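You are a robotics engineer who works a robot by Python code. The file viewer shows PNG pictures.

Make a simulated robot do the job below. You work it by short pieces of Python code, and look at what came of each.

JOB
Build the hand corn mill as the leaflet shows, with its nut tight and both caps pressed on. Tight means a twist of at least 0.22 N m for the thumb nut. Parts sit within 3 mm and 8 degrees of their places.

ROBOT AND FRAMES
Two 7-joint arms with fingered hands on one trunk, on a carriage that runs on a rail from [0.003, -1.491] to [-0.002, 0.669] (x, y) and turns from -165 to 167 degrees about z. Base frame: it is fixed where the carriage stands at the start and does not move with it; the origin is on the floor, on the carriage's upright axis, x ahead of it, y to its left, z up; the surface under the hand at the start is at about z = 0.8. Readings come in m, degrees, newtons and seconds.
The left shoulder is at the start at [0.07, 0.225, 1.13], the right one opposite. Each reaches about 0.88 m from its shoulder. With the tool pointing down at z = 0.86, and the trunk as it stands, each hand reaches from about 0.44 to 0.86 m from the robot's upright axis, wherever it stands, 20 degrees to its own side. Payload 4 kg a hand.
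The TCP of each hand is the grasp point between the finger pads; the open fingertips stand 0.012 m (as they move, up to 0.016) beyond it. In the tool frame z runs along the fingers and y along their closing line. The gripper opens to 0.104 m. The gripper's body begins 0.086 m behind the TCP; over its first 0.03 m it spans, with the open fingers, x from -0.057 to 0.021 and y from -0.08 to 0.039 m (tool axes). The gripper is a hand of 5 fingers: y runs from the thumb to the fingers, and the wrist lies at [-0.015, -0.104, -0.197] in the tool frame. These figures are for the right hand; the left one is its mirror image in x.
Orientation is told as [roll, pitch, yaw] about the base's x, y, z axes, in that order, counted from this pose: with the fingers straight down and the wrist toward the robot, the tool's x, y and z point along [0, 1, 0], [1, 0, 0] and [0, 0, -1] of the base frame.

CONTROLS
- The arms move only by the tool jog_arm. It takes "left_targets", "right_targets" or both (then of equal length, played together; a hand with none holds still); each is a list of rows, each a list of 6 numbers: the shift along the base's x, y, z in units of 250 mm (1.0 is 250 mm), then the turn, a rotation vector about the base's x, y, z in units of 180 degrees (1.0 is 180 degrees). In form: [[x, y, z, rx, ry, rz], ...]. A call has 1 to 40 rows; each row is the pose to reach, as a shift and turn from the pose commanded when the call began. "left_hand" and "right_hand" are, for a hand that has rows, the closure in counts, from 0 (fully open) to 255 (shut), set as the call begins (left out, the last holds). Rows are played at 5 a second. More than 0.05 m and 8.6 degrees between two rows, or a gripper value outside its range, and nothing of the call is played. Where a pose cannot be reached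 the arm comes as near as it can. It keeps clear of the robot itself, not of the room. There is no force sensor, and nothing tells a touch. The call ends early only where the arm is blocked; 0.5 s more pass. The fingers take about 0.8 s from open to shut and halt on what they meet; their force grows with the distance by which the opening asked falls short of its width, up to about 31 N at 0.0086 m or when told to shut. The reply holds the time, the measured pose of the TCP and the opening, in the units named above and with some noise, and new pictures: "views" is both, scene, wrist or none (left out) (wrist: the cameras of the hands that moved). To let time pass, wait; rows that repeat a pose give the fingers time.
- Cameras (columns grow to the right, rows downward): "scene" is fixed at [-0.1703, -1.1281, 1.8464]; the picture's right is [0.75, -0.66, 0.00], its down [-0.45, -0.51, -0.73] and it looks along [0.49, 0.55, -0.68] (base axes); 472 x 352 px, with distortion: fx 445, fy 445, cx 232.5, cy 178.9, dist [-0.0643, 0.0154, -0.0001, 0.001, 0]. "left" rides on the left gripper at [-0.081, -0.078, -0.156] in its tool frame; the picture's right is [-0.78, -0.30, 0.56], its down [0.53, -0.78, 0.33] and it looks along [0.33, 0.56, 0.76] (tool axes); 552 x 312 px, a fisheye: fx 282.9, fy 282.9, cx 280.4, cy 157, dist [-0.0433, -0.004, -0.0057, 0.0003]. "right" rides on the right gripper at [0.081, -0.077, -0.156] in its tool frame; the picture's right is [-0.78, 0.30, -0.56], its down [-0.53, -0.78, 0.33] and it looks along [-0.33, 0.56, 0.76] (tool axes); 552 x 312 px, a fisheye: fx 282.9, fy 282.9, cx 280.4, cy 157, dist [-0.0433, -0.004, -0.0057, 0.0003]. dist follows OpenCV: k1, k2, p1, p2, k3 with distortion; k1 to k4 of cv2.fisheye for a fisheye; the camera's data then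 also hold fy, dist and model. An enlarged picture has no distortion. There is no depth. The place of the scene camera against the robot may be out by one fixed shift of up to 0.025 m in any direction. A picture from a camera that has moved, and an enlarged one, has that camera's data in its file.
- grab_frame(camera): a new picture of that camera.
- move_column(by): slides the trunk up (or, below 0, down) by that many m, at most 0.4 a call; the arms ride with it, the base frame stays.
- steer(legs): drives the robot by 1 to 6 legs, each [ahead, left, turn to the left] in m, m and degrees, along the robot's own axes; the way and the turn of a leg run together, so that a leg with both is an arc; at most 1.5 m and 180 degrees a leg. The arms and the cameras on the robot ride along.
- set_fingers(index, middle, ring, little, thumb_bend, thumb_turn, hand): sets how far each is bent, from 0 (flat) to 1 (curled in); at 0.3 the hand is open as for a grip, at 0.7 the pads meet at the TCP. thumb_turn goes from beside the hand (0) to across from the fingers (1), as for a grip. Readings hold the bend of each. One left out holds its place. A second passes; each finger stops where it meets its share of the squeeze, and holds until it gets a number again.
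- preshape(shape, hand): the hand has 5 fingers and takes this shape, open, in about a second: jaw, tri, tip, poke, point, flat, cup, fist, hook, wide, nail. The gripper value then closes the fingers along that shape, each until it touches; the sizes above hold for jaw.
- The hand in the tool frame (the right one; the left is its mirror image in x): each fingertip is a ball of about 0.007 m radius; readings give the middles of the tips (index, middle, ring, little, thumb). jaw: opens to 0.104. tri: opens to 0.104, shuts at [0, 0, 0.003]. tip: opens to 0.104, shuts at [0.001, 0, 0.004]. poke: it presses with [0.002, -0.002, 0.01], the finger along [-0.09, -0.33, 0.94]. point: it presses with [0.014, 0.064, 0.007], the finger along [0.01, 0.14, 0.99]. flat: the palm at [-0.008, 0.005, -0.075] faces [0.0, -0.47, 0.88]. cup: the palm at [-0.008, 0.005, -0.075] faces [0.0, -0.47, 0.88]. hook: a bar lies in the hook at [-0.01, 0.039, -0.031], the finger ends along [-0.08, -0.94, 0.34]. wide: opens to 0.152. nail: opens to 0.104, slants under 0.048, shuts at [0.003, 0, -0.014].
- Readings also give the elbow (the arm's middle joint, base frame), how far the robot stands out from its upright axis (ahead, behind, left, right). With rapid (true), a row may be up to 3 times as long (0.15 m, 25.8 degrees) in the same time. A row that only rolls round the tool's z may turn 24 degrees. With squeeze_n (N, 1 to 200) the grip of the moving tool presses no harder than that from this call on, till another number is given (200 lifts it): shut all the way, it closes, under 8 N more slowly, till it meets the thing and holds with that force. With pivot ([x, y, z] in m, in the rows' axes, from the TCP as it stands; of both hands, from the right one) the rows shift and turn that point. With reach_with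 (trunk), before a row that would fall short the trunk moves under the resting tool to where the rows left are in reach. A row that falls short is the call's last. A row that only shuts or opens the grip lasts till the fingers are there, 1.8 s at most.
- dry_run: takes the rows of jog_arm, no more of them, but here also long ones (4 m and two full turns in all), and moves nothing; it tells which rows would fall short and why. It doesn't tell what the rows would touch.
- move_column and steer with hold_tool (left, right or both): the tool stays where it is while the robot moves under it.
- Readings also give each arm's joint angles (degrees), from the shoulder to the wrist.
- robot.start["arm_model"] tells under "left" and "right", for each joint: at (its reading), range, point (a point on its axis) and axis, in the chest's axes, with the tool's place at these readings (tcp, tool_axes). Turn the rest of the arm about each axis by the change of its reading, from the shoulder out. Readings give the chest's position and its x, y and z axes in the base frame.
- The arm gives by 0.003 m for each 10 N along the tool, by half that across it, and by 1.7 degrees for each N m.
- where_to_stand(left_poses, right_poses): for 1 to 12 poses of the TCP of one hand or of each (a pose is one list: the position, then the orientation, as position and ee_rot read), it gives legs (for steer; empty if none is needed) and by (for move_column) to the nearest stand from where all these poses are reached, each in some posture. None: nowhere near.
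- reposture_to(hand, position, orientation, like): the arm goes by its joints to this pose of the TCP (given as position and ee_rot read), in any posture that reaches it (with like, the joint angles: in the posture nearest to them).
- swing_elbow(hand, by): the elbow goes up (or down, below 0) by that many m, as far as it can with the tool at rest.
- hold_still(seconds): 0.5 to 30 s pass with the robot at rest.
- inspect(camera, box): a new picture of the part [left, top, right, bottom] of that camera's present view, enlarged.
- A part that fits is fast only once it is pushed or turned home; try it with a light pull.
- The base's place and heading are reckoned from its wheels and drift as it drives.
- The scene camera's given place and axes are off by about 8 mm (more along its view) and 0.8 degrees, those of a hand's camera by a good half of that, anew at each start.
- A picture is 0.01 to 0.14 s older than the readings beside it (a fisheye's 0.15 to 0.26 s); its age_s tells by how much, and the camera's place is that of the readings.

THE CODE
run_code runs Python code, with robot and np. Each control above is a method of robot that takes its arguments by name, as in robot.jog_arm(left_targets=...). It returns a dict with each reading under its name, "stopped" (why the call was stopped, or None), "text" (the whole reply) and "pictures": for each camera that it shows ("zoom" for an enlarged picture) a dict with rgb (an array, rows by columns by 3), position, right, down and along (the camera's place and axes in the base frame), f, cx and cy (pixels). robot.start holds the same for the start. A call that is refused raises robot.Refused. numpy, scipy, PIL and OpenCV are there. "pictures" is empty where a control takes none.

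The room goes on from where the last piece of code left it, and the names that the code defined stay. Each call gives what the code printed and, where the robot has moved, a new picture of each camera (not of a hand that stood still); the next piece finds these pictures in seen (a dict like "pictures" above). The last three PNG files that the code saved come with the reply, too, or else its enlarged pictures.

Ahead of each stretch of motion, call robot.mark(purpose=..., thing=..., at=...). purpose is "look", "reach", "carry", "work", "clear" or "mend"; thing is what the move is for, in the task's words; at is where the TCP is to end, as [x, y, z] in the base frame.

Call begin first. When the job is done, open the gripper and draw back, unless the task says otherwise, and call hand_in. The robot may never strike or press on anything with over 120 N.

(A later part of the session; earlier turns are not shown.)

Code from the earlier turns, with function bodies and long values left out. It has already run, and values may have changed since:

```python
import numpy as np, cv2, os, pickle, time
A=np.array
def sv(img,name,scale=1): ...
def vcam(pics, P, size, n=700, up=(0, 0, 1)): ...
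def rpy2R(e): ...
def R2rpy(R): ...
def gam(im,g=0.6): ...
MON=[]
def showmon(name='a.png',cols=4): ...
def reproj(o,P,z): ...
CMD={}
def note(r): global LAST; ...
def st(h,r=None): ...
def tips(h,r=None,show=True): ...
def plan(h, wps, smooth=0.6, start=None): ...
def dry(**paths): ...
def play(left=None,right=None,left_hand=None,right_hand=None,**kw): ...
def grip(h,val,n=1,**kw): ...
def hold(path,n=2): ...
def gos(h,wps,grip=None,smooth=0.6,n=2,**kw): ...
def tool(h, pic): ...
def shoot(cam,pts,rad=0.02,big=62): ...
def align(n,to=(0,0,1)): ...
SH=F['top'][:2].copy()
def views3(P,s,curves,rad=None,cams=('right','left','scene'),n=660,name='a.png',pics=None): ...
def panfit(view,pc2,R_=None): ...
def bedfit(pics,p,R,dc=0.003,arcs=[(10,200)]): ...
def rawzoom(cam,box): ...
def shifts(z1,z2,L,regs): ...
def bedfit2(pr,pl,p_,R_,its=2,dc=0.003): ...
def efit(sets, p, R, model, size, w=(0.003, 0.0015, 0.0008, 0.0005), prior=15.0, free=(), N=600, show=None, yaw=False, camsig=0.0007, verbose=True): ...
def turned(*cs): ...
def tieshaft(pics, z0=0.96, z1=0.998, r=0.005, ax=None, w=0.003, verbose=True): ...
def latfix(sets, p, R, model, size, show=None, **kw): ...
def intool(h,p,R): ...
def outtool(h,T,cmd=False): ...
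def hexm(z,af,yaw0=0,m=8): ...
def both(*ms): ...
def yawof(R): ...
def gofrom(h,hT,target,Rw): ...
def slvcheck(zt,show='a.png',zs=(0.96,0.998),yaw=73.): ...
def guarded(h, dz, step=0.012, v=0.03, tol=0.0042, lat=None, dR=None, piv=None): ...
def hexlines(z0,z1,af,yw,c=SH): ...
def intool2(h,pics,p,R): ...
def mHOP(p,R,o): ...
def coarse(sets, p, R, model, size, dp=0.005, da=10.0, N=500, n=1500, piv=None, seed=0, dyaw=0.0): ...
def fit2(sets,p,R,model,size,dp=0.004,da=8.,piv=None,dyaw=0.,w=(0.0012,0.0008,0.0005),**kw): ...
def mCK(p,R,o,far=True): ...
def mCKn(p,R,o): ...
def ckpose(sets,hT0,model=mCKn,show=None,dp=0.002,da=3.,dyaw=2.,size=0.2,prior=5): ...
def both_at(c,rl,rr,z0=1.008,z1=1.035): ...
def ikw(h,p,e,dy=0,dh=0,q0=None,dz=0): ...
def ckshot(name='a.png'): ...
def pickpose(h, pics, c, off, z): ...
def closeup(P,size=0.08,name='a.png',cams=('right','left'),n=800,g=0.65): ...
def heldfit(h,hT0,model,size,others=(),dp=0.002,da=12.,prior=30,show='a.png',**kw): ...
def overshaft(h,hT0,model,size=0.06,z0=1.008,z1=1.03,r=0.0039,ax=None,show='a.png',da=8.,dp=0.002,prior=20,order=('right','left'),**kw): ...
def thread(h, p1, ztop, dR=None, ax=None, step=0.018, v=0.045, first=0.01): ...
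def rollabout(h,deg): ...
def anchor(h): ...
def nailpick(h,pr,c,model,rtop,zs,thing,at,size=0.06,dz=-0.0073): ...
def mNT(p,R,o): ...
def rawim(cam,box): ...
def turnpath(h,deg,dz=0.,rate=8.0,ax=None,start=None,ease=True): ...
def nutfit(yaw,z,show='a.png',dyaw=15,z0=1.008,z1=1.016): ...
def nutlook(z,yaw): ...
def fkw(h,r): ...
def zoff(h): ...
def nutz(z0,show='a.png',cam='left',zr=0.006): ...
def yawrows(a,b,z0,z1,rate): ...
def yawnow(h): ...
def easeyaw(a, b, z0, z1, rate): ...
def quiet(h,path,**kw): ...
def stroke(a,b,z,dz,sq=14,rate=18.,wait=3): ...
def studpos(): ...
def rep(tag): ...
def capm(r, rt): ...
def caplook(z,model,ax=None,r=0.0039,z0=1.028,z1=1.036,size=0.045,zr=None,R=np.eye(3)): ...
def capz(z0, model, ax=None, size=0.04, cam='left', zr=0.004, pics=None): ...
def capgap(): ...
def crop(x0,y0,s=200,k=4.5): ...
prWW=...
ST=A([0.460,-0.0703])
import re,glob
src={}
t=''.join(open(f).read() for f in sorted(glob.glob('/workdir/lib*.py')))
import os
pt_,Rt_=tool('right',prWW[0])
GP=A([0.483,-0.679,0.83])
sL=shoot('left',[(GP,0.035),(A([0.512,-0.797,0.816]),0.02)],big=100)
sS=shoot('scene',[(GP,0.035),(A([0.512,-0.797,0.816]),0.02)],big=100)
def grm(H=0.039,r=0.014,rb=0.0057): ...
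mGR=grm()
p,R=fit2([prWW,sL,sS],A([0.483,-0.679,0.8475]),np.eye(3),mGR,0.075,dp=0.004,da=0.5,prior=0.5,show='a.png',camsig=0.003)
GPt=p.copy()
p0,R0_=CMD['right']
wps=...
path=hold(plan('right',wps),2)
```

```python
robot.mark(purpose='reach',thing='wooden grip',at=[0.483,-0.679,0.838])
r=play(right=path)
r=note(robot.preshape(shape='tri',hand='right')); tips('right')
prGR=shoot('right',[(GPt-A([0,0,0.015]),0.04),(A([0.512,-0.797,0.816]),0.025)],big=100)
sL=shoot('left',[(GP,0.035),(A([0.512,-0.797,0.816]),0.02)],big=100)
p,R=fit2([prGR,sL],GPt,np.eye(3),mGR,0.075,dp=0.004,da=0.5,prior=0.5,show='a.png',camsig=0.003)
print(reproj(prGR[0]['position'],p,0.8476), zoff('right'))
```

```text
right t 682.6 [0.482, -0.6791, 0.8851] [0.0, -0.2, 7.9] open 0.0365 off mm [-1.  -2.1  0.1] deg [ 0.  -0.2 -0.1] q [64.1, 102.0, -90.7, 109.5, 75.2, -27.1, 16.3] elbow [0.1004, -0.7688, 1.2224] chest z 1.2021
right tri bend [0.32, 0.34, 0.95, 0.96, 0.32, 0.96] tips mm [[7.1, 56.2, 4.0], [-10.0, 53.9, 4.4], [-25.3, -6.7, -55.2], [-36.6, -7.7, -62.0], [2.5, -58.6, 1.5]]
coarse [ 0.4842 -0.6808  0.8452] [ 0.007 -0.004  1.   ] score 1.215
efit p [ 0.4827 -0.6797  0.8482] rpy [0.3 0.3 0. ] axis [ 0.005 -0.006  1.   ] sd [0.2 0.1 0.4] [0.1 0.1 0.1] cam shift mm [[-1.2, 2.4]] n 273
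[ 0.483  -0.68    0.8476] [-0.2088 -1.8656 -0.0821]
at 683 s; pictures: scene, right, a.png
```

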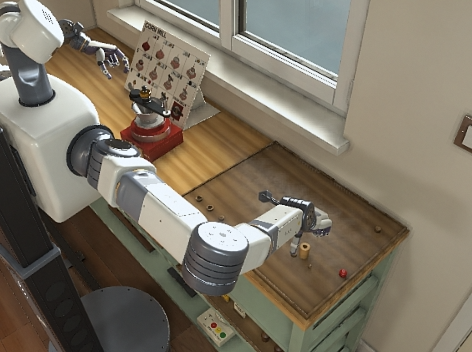

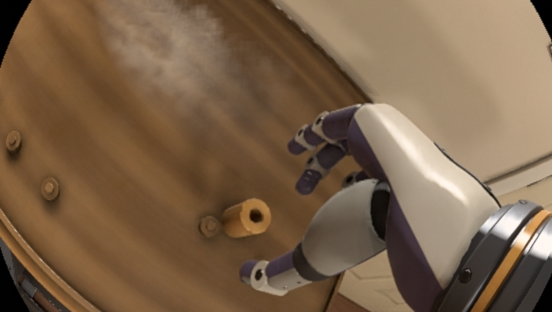

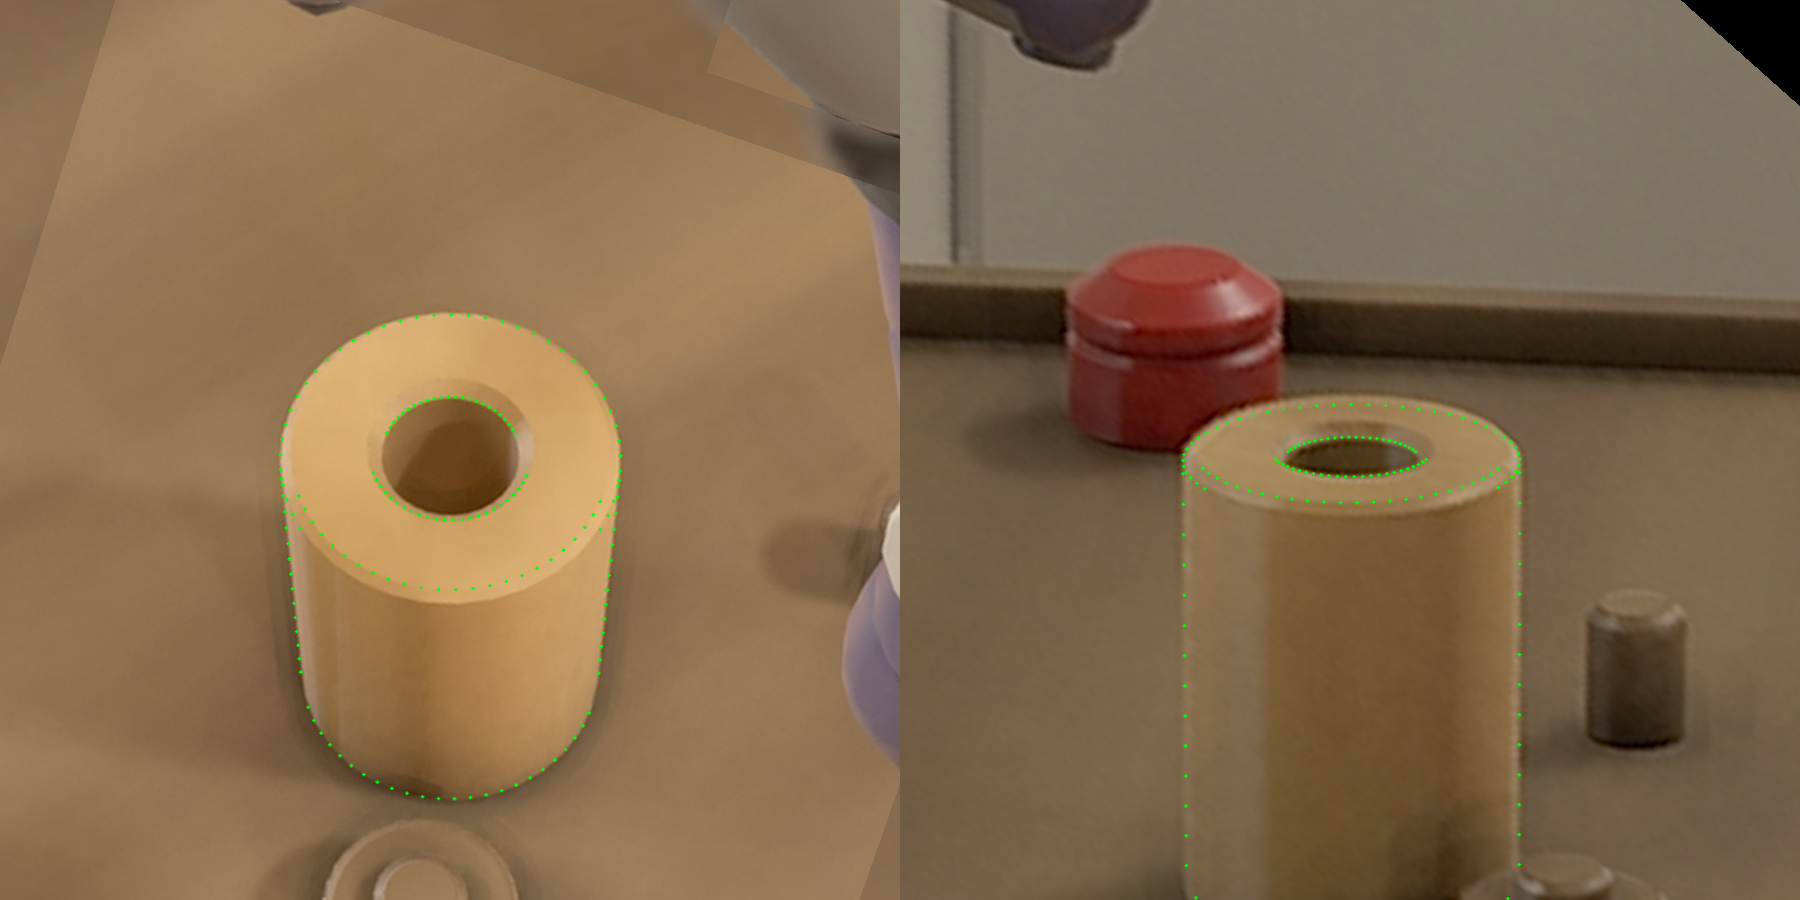

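```python
def grm(H=0.039,r=0.014,rb=0.0057):
    return turned((-0.0007,r,'all'),(-0.0009,rb,(110,250)),(0,rb+0.001,(-70,70)),('side',-H+0.002,-0.002,r,r),(-H+0.0009,r,(-70,70)))
mGR=grm()
p,R=fit2([prGR],GPt,np.eye(3),mGR,0.075,dp=0.003,da=0.1,prior=0.1)
c=reproj(prGR[0]['position'],p,0.8477); print(c); GPt=c
pg=pickpose('right',prGR,c,(-0.0018,0,0),0.8378)
r=gos('right',[(A([pg[0],pg[1],0.866]),None,0.07),(pg,None,0.06)],grip=140,n=2); tips('right')
q=shoot('right',[(c-A([0,0,0.015]),0.04)],big=100)
p,R=fit2([q],c,np.eye(3),mGR,0.075,dp=0.002,da=0.1,prior=0.1,show='a.png'); p=reproj(q[0]['position'],p,0.8477)
hGR=intool2('right',q[0],p,np.eye(3)); print('in tool',(hGR[0]*1000).round(1))
```

```text
coarse [ 0.4828 -0.6798  0.8479] [ 0.002 -0.001  1.   ] score 0.836
efit p [ 0.4828 -0.6798  0.848 ] rpy [0.1 0.2 0. ] axis [ 0.003 -0.002  1.   ] sd [0.2 0.1 0.3] [0.1 0.1 0. ] cam shift mm [] n 153
[ 0.4829 -0.6799  0.8477]
arm off [-0.1 -2.2 -0.3] to [ 0.4828 -0.6765  0.8378]
right t 685.4 [0.4838, -0.6785, 0.8384] [0.0, -0.2, 8.0] open 0.0464 off mm [ 1.  -2.   0.6] deg [ 0.  -0.2  0. ] q [61.1, 97.9, -95.4, 106.1, 66.5, -20.2, 24.0] elbow [0.1252, -0.7662, 1.2142] chest z 1.2021
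right tri bend [0.52, 0.52, 0.95, 0.96, 0.52, 1.0] tips mm [[9.1, 31.2, 3.3], [-7.3, 30.3, 3.6], [-25.3, -6.7, -55.2], [-36.6, -7.7, -62.0], [-0.2, -30.9, 3.0]]
coarse [ 0.483  -0.6793  0.8475] [ 0.001 -0.002  1.   ] score 0.775
efit p [ 0.4827 -0.679   0.848 ] rpy [0.2 0.1 0. ] axis [ 0.002 -0.003  1.   ] sd [0.2 0.1 0.3] [0.1 0.1 0. ] cam shift mm [] n 157
Traceback (most recent call last):
  File "code269", line 10, in <module>
    hGR=intool2('right',q[0],p,np.eye(3)); print('in tool',(hGR[0]*1000).round(1))
  File "code163", line 3, in intool2
    pm,Rm=tool(h,pics[0]); return Rm.T@(p-pm),Rm.T@R
                 ~~~~^^^
KeyError: 0
at 685 s; pictures: scene, right, a.png
```

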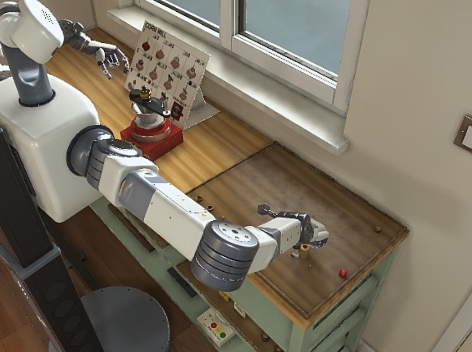

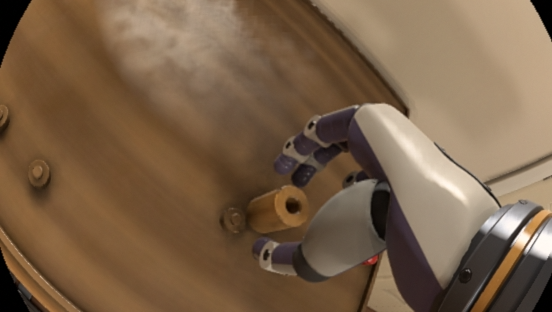

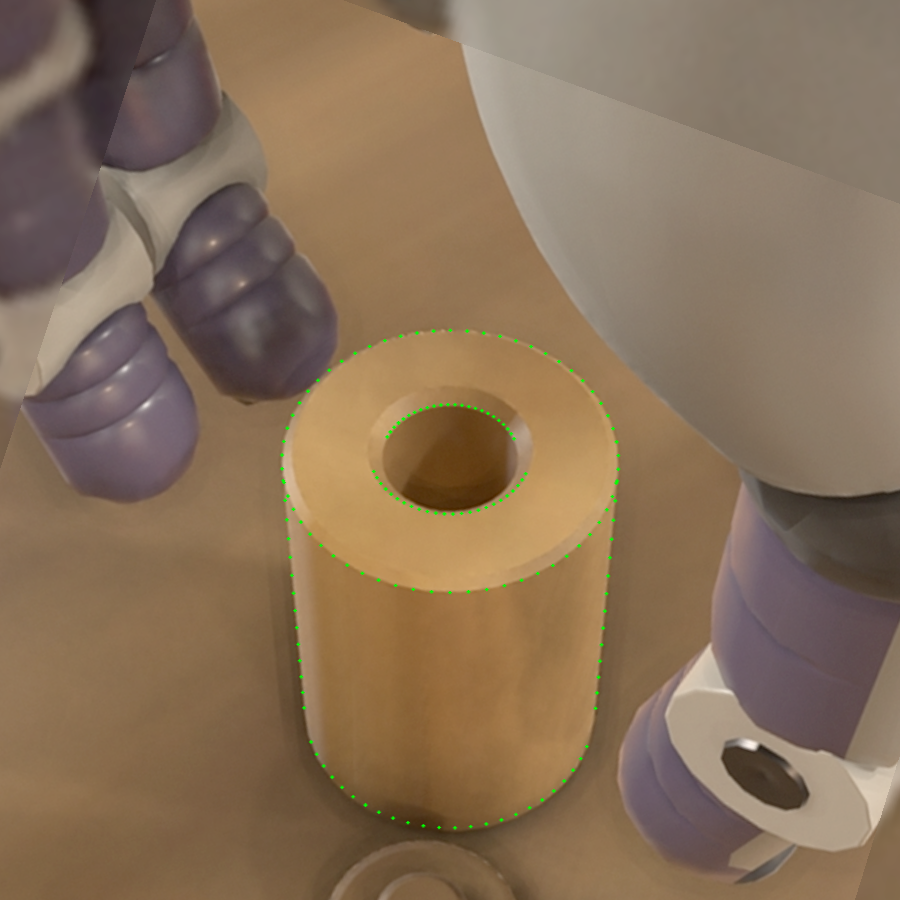

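```python
hGR=intool2('right',q,p,np.eye(3)); print('in tool',(hGR[0]*1000).round(1), zoff('right'))
```

```text
in tool [-2.1 -0.1 -9.6] [ 0.6546 -1.4474  0.091 ]
at 685 s; pictures: none, as the robot has not moved
```

```python
p0,R0_=CMD['right']; p1=p0+R0_@A([-0.0023,0,0])
quiet('right',[(p1,R0_)]*2)
grip('right',255,n=4,squeeze_n=12)
robot.mark(purpose='carry',thing='wooden grip',at=[float(ST[0]),float(ST[1]),1.018])
r=gos('right',[(p1+A([0,0,0.02]),None,0.05),(p1+A([0,0,0.045]),None,0.08)],n=1,smooth=0.4); tips('right')
p,R,hGR,S=heldfit('right',(A([0.0003,0,-0.0096]),hGR[1]),mGR,0.075,others=('left',),da=5)
```

```text
right t 688.1 [0.4829, -0.6795, 0.838] [0.0, -0.2, 7.9] open 0.02 off mm [-0.2 -0.7  0.2] deg [ 0.  -0.2 -0.1] q [61.0, 97.8, -95.2, 105.6, 67.5, -20.1, 23.0] elbow [0.1225, -0.7666, 1.2152] chest z 1.2021
right tri bend [0.63, 0.64, 1.0, 1.0, 0.61, 1.0] tips mm [[8.9, 16.4, 3.8], [-8.4, 14.6, 3.9], [-24.4, -7.1, -62.1], [-35.8, -6.7, -68.4], [0.9, -20.0, 2.6]]
right t 689.7 [0.4828, -0.6801, 0.883] [0.0, -0.2, 8.0] open 0.02 off mm [-0.3 -1.3  0.2] deg [ 0.  -0.2  0. ] q [62.2, 102.0, -89.6, 109.2, 75.4, -26.2, 16.2] elbow [0.1034, -0.7687, 1.2258] chest z 1.2021
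right tri bend [0.63, 0.64, 1.0, 1.0, 0.61, 1.0] tips mm [[8.9, 16.4, 3.8], [-8.4, 14.6, 3.9], [-25.3, -5.0, -64.6], [-36.7, -6.1, -69.7], [0.9, -20.0, 2.6]]
coarse [ 0.4824 -0.6802  0.8917] [0.019 0.02  1.   ] score 0.882
efit p [ 0.4818 -0.6798  0.8926] rpy [-1.   1.1  0. ] axis [0.02  0.017 1.   ] sd [0.2 0.1 0.3] [0.2 0.2 0.1] cam shift mm [[-0.7, 0.5]] n 208
in tool [  0.7  -0.6 -11. ] axis [ 0.014  0.027 -1.   ] tilt 1.5
at 690 s; pictures: scene, right, a.png
```

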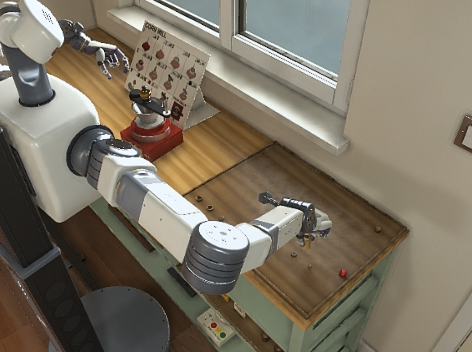

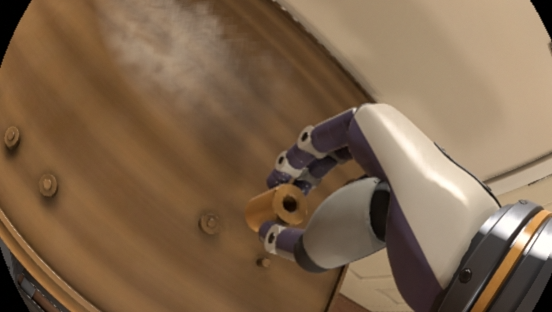

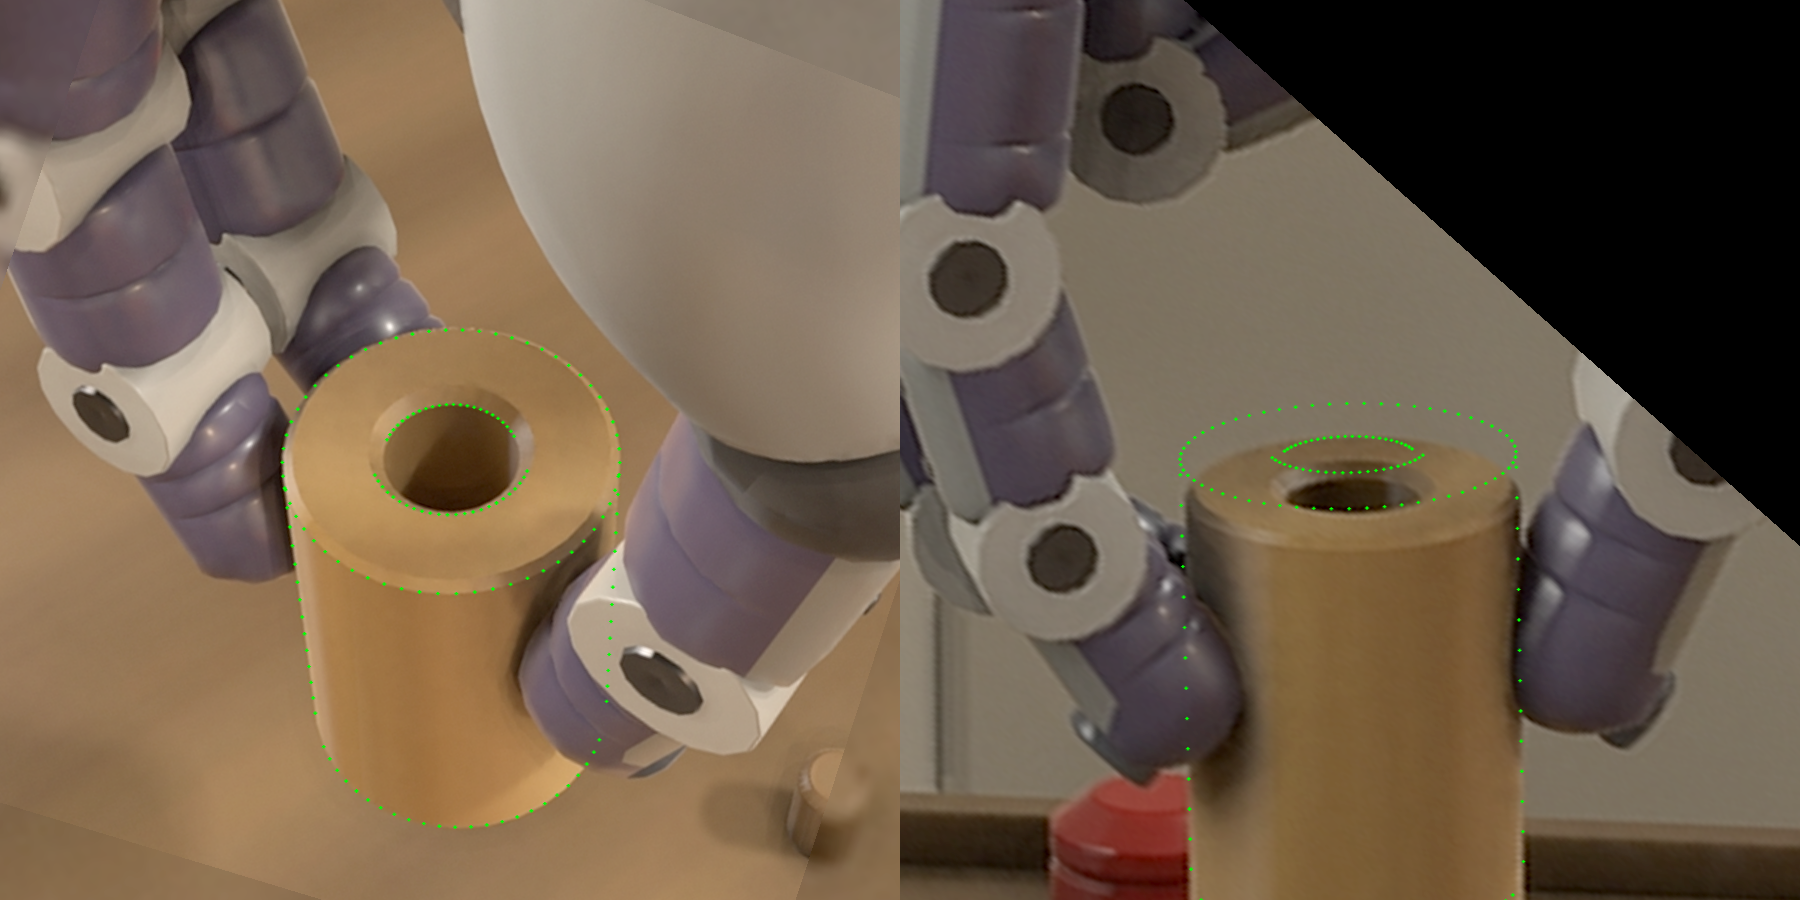

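```python
Rg=rpy2R((0,0,45)); Rg=align(Rg@hGR[1][:,2])@Rg; print(R2rpy(Rg))
top=A([ST[0],ST[1],1.0855]); pg=top-Rg@hGR[0]+A([0.001,0.0005,0]); print(pg)
wps=[(A([0.50,-0.62,0.915]),(0,0,10),0.2),(A([0.515,-0.45,0.98]),(0,0,18),0.24),(A([0.505,-0.19,1.09]),(0,0,34),0.22),(pg+A([0,-0.005,0.014]),Rg,0.15),(pg,Rg,0.04)]
path=hold(plan('right',wps),4); print(len(path))
if dry(right=path):
    play(right=path); tips('right')
    p,R,S=overshaft('right',hGR,mGR,size=0.075,z0=0.995,z1=1.03,r=0.005,ax=ST,da=3)
```

```text
[ 0.799  -1.5396 44.9893]
[ 0.4621 -0.0696  1.0745]
25
dry right 25 every row is in reach
right t 694.8 [0.461, -0.0701, 1.0746] [0.9, -1.7, 45.2] open 0.0198 off mm [-1.1 -0.5  0.1] deg [ 0.2 -0.   0.2] q [88.9, 18.4, -77.0, 111.6, 62.4, -79.2, 56.0] elbow [0.4393, -0.4703, 1.2035] chest z 1.2024
right tri bend [0.63, 0.64, 1.0, 1.0, 0.61, 1.0] tips mm [[8.9, 16.4, 3.8], [-8.4, 14.6, 3.9], [-25.5, -4.5, -65.0], [-36.9, -6.6, -70.3], [0.3, -19.9, 3.0]]
shaft seen -0.3 mm along [-0.03  1.    0.  ]
shaft seen 2.1 mm along [0.96 0.27 0.  ]
coarse [ 0.4607 -0.0709  1.0866] [ 0.006 -0.01   1.   ] score 0.956
efit p [ 0.4605 -0.0708  1.0869] rpy [ 0.5  0.5 37.3] axis [ 0.012 -0.002  1.   ] sd [0.3 0.1 0.3] [0.2 0.2 0.1] cam shift mm [[0.6, 0.3]] n 232
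in tool [  0.2   0.  -10.4] from axis mm [ 0.55 -0.46] z 1.0869 tilt 0.7
at 695 s; pictures: scene, right, b.png, a.png
```

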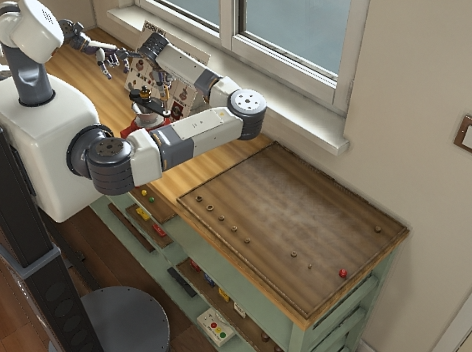

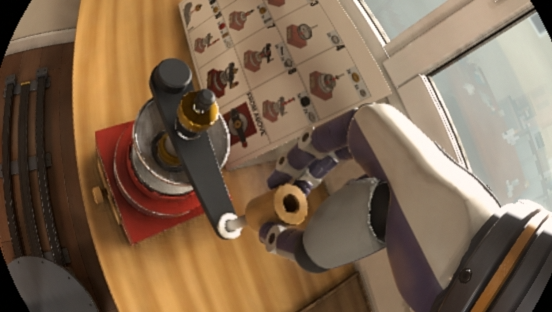

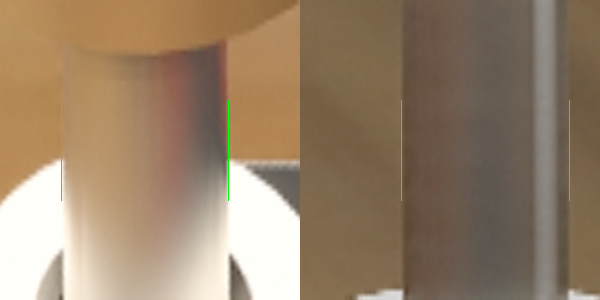

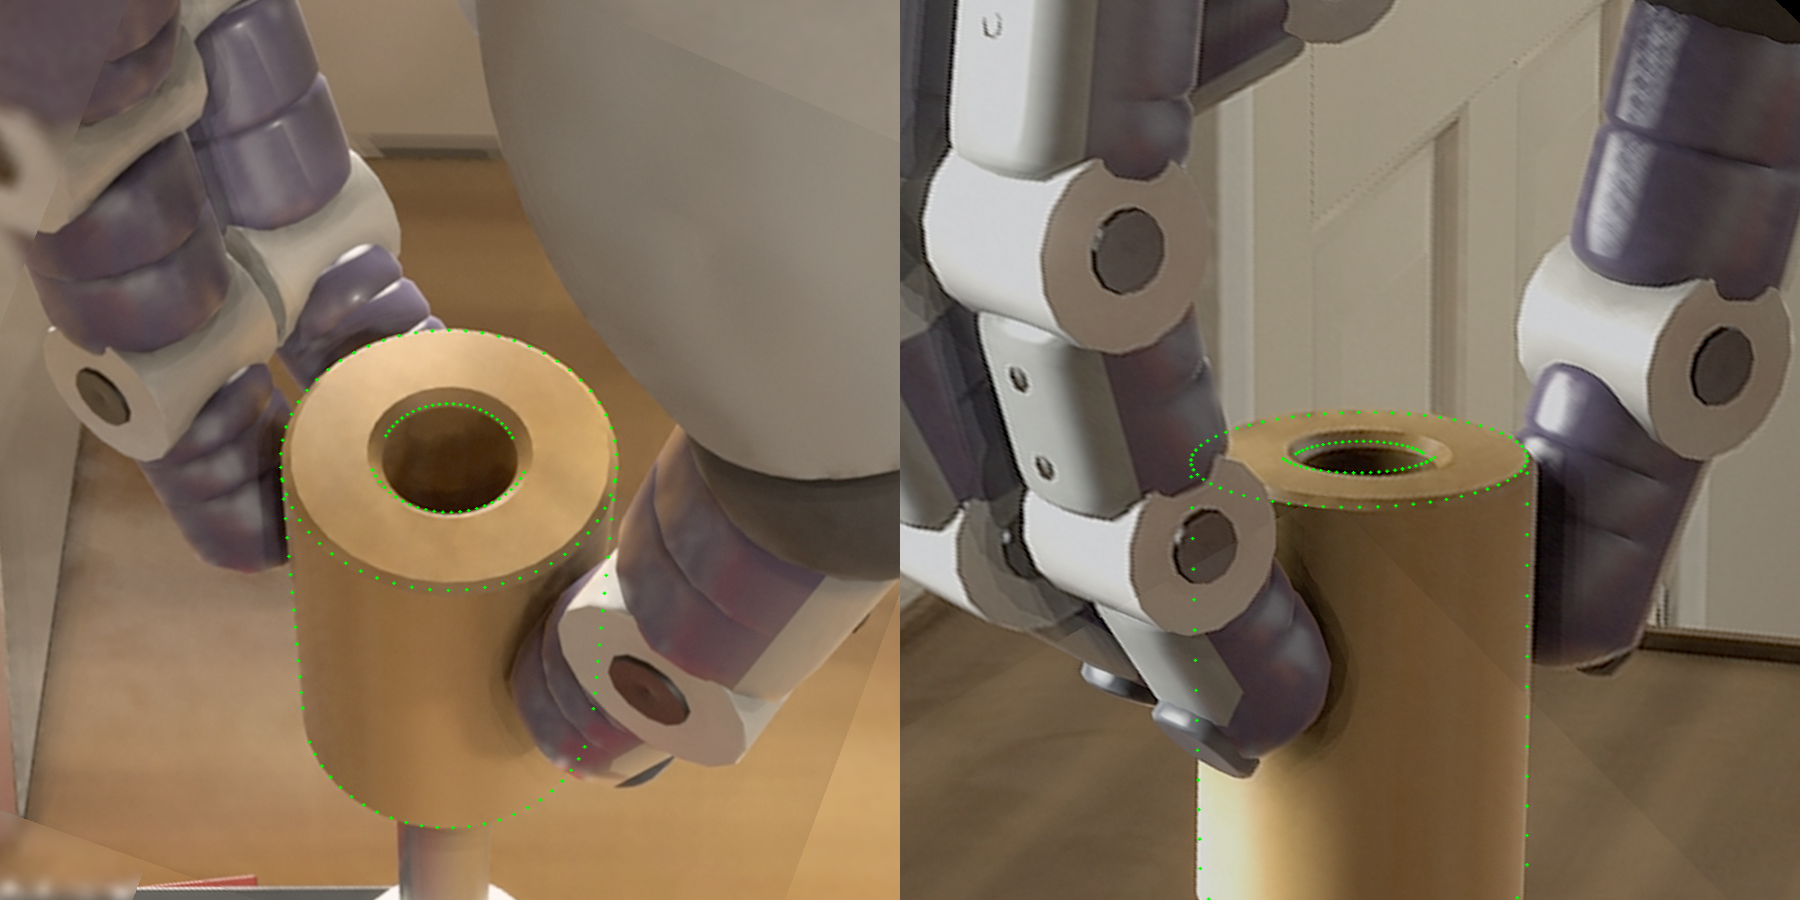

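```python
def lateral(zg0,zg1,rg=0.014,zs0=1.0,zs1=1.03):
    out={}
    MON.clear()
    for k in ('right','left'):
        s=shoot(k,[(A([ST[0],ST[1],1.04]),0.04)],big=100)
        o=A(s[0]['position'],float); d=A(ST[:2])-o[:2]; d/=np.linalg.norm(d); e=A([-d[1],d[0],0])
        a=tieshaft(s,zs0,zs1,r=0.005,ax=ST,verbose=False); b=tieshaft(a,zg0,zg1,r=rg,ax=ST,verbose=False)
        q=(A(a[0]['position'])-A(b[0]['position']))@e; out[k]=(q,e,a); print(k,'part from stud',round(q*1000,2),'mm along',e.round(2))
    M=A([out[k][1][:2] for k in out]); x=np.linalg.solve(M,A([out[k][0] for k in out])); print('offset mm',(x*1000).round(2)); showmon('b.png')
    sv(np.hstack([gam(vcam(out[k][2],A([ST[0],ST[1],1.045]),0.06,800)['rgb'],0.65) for k in out]),'a.png'); return x
x=lateral(1.050,1.060,zs1=1.02)
```

```text
right part from stud -1.9 mm along [-0.03  1.    0.  ]
left part from stud -0.5 mm along [0.96 0.27 0.  ]
offset mm [ 0.01 -1.9 ]
at 695 s; pictures: b.png, a.png
```

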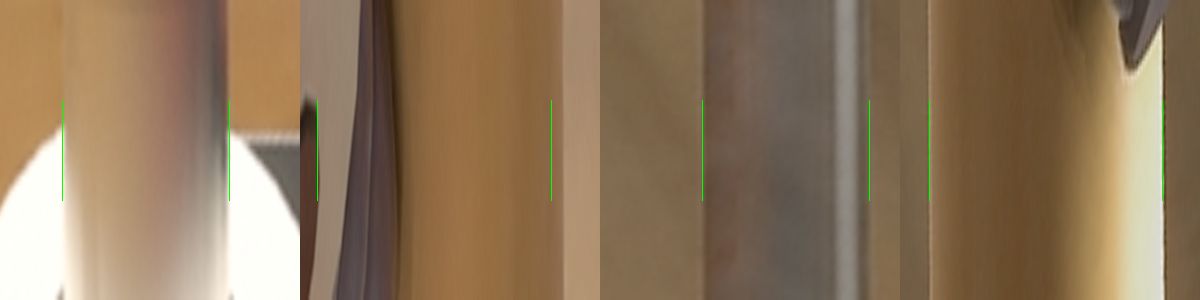

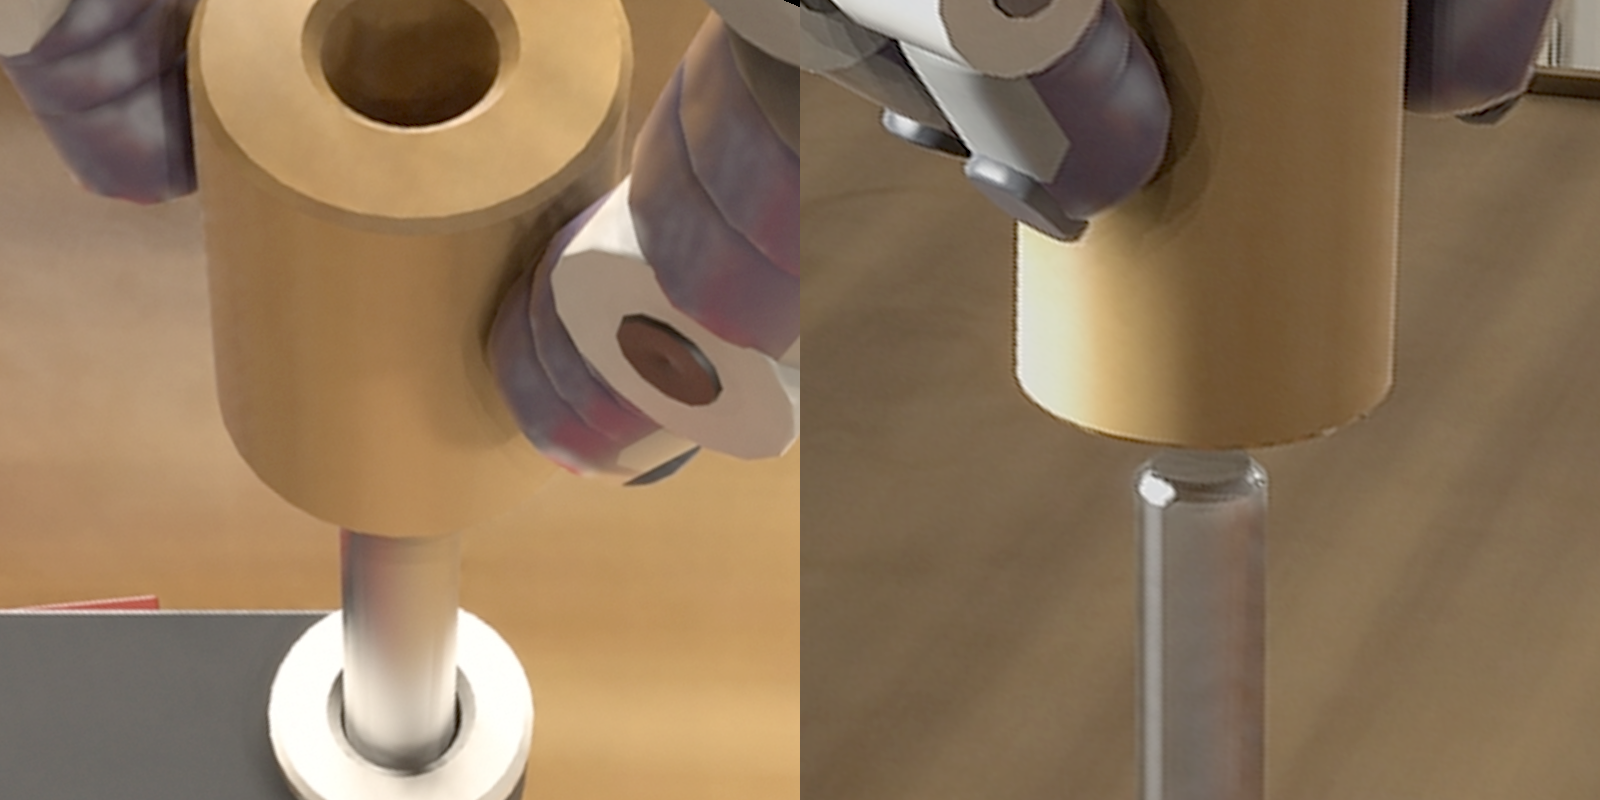

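```python
p1=A([ST[0]-0.0004,ST[1]-0.0005,1.0865])
ok=thread('right',p1,1.0315,ax=ST,first=0.013,step=0.021,v=0.045); print(ok); tips('right'); print(zoff('right'))
S=closeup([ST[0],ST[1],1.015],0.10)
```

```text
start off [-1.  -1.3  0.8]
 step 0 z 1.0405 off [-1.5 -0.5  0.9] fingers 0.0
 step 1 z 1.0195 off [ 0.1 -1.7  0.9] fingers 0.0
True
right tri bend [0.63, 0.63, 1.0, 1.0, 0.61, 1.0] tips mm [[8.9, 16.4, 3.8], [-9.7, 15.7, 3.9], [-25.5, -4.5, -65.0], [-36.9, -6.6, -70.3], [0.3, -19.9, 3.0]]
[-0.4613 -1.6555  0.2232]
at 698 s; pictures: scene, right, a.png
```

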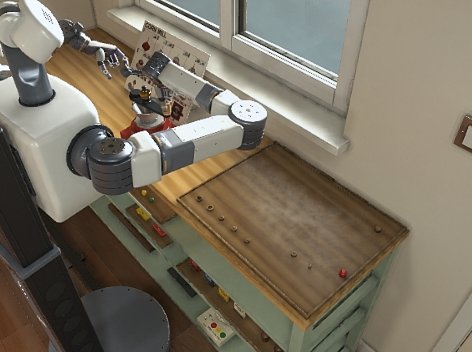

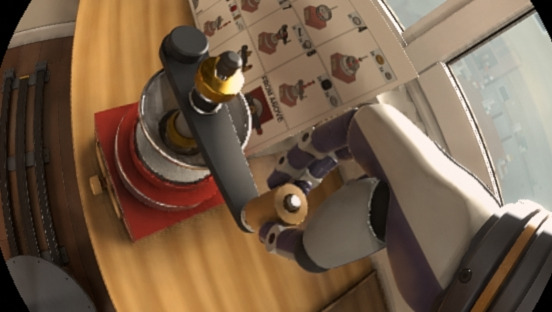

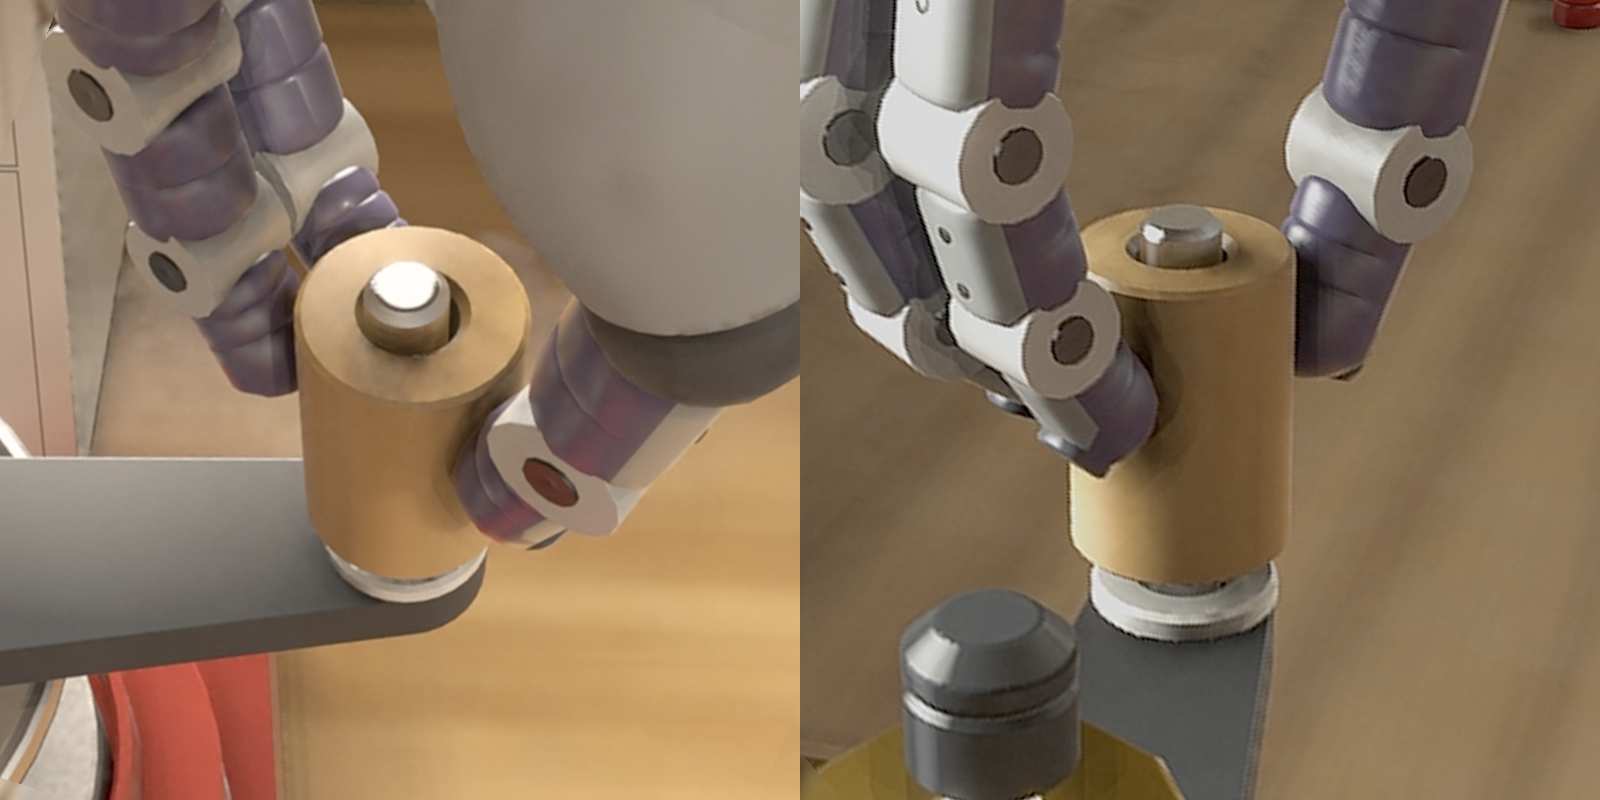

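```python
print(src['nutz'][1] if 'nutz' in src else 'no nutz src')
Cn=A([SH[0],SH[1],1.02]); Cs=A([ST[0],ST[1],1.01])
ref0=shoot('left',[(Cn,0.035),(Cs,0.035),(A([SH[0],SH[1],0.87]),0.09)],big=100)
robot.mark(purpose='carry',thing='wooden grip',at=[float(x) for x in CMD['right'][0]+A([0.0045,0.001,-0.004])])
p0,R0_=CMD['right']
path=hold(plan('right',[(p0+A([0.001,0.0008,-0.0035]),None,0.015),(p0+A([0.0046,0.0012,-0.004]),None,0.008)],smooth=0.2),3)
quiet('right',path); st('right'); tips('right'); print(zoff('right'))
ref1=shoot('left',[(Cn,0.035),(Cs,0.035),(A([SH[0],SH[1],0.87]),0.09)],big=100)
ref1b=[{**q} for q in ref1]
a=gam(vcam(ref0,A([0.455,-0.02,1.0]),0.13,900)['rgb'],0.65); b=gam(vcam(ref1,A([0.455,-0.02,1.0]),0.13,900)['rgb'],0.65)
sv(np.hstack([a,b]),'a.png')
```

```text
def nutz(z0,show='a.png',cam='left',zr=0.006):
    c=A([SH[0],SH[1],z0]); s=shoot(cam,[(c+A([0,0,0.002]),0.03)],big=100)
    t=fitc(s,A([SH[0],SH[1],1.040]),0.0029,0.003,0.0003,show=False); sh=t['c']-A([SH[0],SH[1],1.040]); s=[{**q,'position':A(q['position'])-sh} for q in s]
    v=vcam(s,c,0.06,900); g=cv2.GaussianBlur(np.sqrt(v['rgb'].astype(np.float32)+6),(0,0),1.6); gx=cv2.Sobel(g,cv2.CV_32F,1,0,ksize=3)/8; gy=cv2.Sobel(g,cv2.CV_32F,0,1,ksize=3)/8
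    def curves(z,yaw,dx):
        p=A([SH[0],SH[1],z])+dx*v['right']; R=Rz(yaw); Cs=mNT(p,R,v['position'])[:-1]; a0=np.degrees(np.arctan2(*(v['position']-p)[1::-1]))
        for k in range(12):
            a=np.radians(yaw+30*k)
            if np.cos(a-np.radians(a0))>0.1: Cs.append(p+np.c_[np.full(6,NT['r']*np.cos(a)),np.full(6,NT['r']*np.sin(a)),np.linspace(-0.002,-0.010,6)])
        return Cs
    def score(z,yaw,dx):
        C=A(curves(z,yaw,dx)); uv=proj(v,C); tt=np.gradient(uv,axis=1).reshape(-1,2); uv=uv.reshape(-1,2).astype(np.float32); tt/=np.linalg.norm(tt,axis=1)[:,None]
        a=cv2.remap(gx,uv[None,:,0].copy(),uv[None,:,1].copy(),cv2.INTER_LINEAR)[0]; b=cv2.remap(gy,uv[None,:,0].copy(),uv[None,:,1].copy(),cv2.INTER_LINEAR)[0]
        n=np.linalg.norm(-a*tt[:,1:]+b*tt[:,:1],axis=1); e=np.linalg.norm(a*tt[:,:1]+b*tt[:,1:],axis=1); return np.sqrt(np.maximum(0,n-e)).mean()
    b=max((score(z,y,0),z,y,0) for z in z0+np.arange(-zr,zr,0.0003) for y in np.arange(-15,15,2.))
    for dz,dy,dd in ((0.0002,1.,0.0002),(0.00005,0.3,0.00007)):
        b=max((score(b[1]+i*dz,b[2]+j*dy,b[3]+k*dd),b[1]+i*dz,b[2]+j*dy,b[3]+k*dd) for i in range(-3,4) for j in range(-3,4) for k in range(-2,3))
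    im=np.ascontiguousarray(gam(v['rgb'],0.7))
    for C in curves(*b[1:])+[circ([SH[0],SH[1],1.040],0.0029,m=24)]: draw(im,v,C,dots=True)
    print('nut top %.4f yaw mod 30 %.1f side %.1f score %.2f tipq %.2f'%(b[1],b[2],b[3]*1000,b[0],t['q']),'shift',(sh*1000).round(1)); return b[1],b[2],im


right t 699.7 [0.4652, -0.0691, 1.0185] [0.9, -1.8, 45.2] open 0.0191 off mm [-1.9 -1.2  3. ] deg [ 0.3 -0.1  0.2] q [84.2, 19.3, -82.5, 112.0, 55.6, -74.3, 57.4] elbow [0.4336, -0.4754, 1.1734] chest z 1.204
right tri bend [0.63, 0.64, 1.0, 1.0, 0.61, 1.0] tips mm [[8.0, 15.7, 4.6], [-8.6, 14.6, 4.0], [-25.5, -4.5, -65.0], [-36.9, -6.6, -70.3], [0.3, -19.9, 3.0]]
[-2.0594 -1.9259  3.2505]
at 700 s; pictures: scene, right, a.png
```

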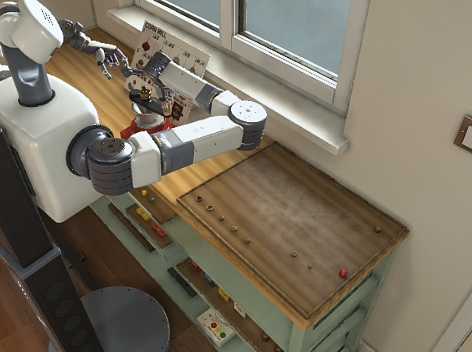

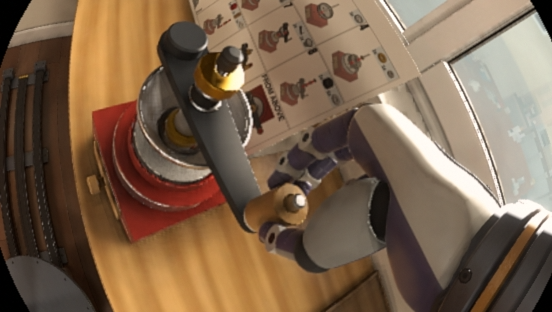

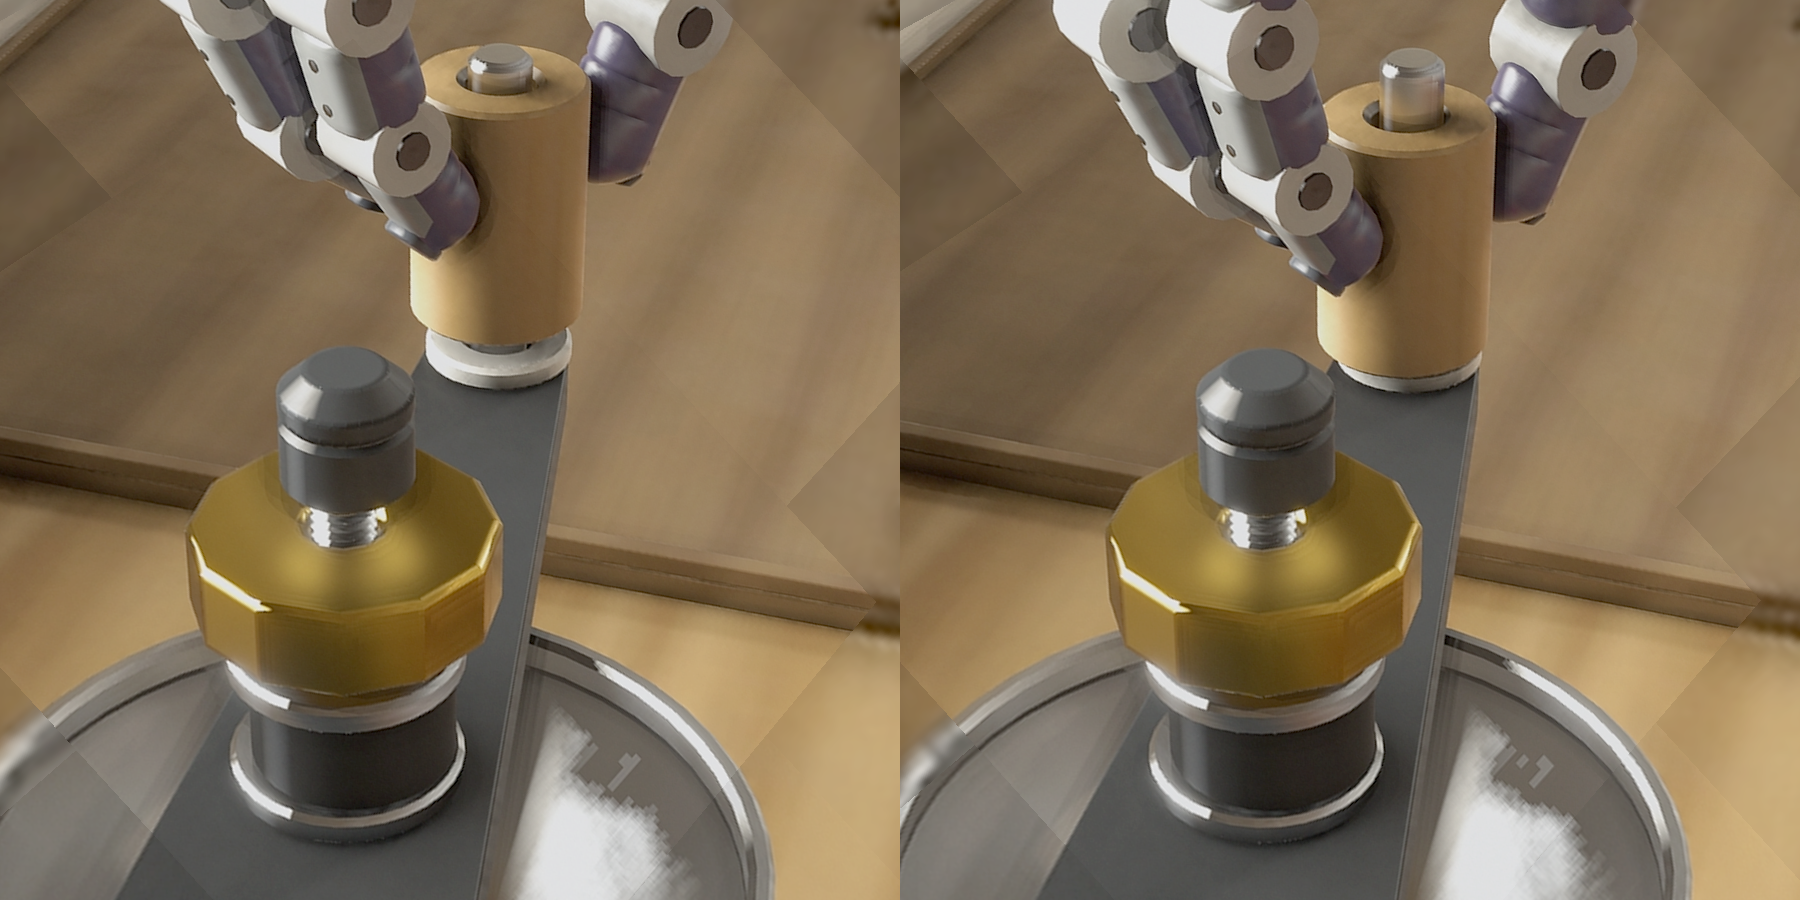

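```python
def shiftof(s0,s1,P,size,n=400,mask=None):
    s1=[{**q,'position':A(q['position'])-A(s1[0]['position'])+A(s0[0]['position'])} for q in s1]
    a=vcam(s0,P,size,n); b=vcam(s1,P,size*1.6,int(n*1.6))
    ga=np.sqrt(a['rgb'].astype(np.float32)+6); gb=np.sqrt(b['rgb'].astype(np.float32)+6)
    r=cv2.matchTemplate(gb,ga,cv2.TM_CCOEFF_NORMED); _,m,_,loc=cv2.minMaxLoc(r); c=(r.shape[0]-1)/2
    L=np.linalg.norm(A(P)-a['position']); d=(A(loc)-c)*size/n
    return d*1000,d/L*1000,m
for nm,P,sz in [('nut',[SH[0],SH[1],1.02],0.03),('cap',[SH[0],SH[1],1.04],0.02),('studtip',[ST[0],ST[1],1.038],0.008),('crank',[0.455,-0.04,0.986],0.03),('tray rim',[0.43,-0.33,0.815],0.08),('hopper',[0.40,0.03,0.97],0.03),('base',[0.46,0.11,0.86],0.06)]:
    d,a,m=shiftof(ref0,ref1,A(P,float),sz); print(nm,'mm',d.round(2),'mrad',a.round(2),round(m,2))
print(A(ref0[0]['position']),A(ref1[0]['position']))
sv(np.hstack([gam(vcam(s,A([SH[0],SH[1],0.92]),0.3,900)['rgb'],0.65) for s in (ref0,ref1)]),'a.png')
```

```text
nut mm [-0.52 -0.08] mrad [-1.84 -0.26] 0.99
cap mm [-0.6 -0.1] mrad [-2.19 -0.37] 0.91
studtip mm [-2.4   0.16] mrad [-6.56  0.44] 0.5
crank mm [-2.1   0.08] mrad [-5.77  0.21] 0.71
tray rim mm [ 0.  -0.6] mrad [ 0.   -0.87] 0.96
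hopper mm [-0.6  -0.38] mrad [-1.93 -1.2 ] 0.99
base mm [-0.15 -0.3 ] mrad [-0.41 -0.82] 0.98
[0.3713 0.252  1.1865] [0.368  0.2509 1.1859]
at 700 s; pictures: a.png
```

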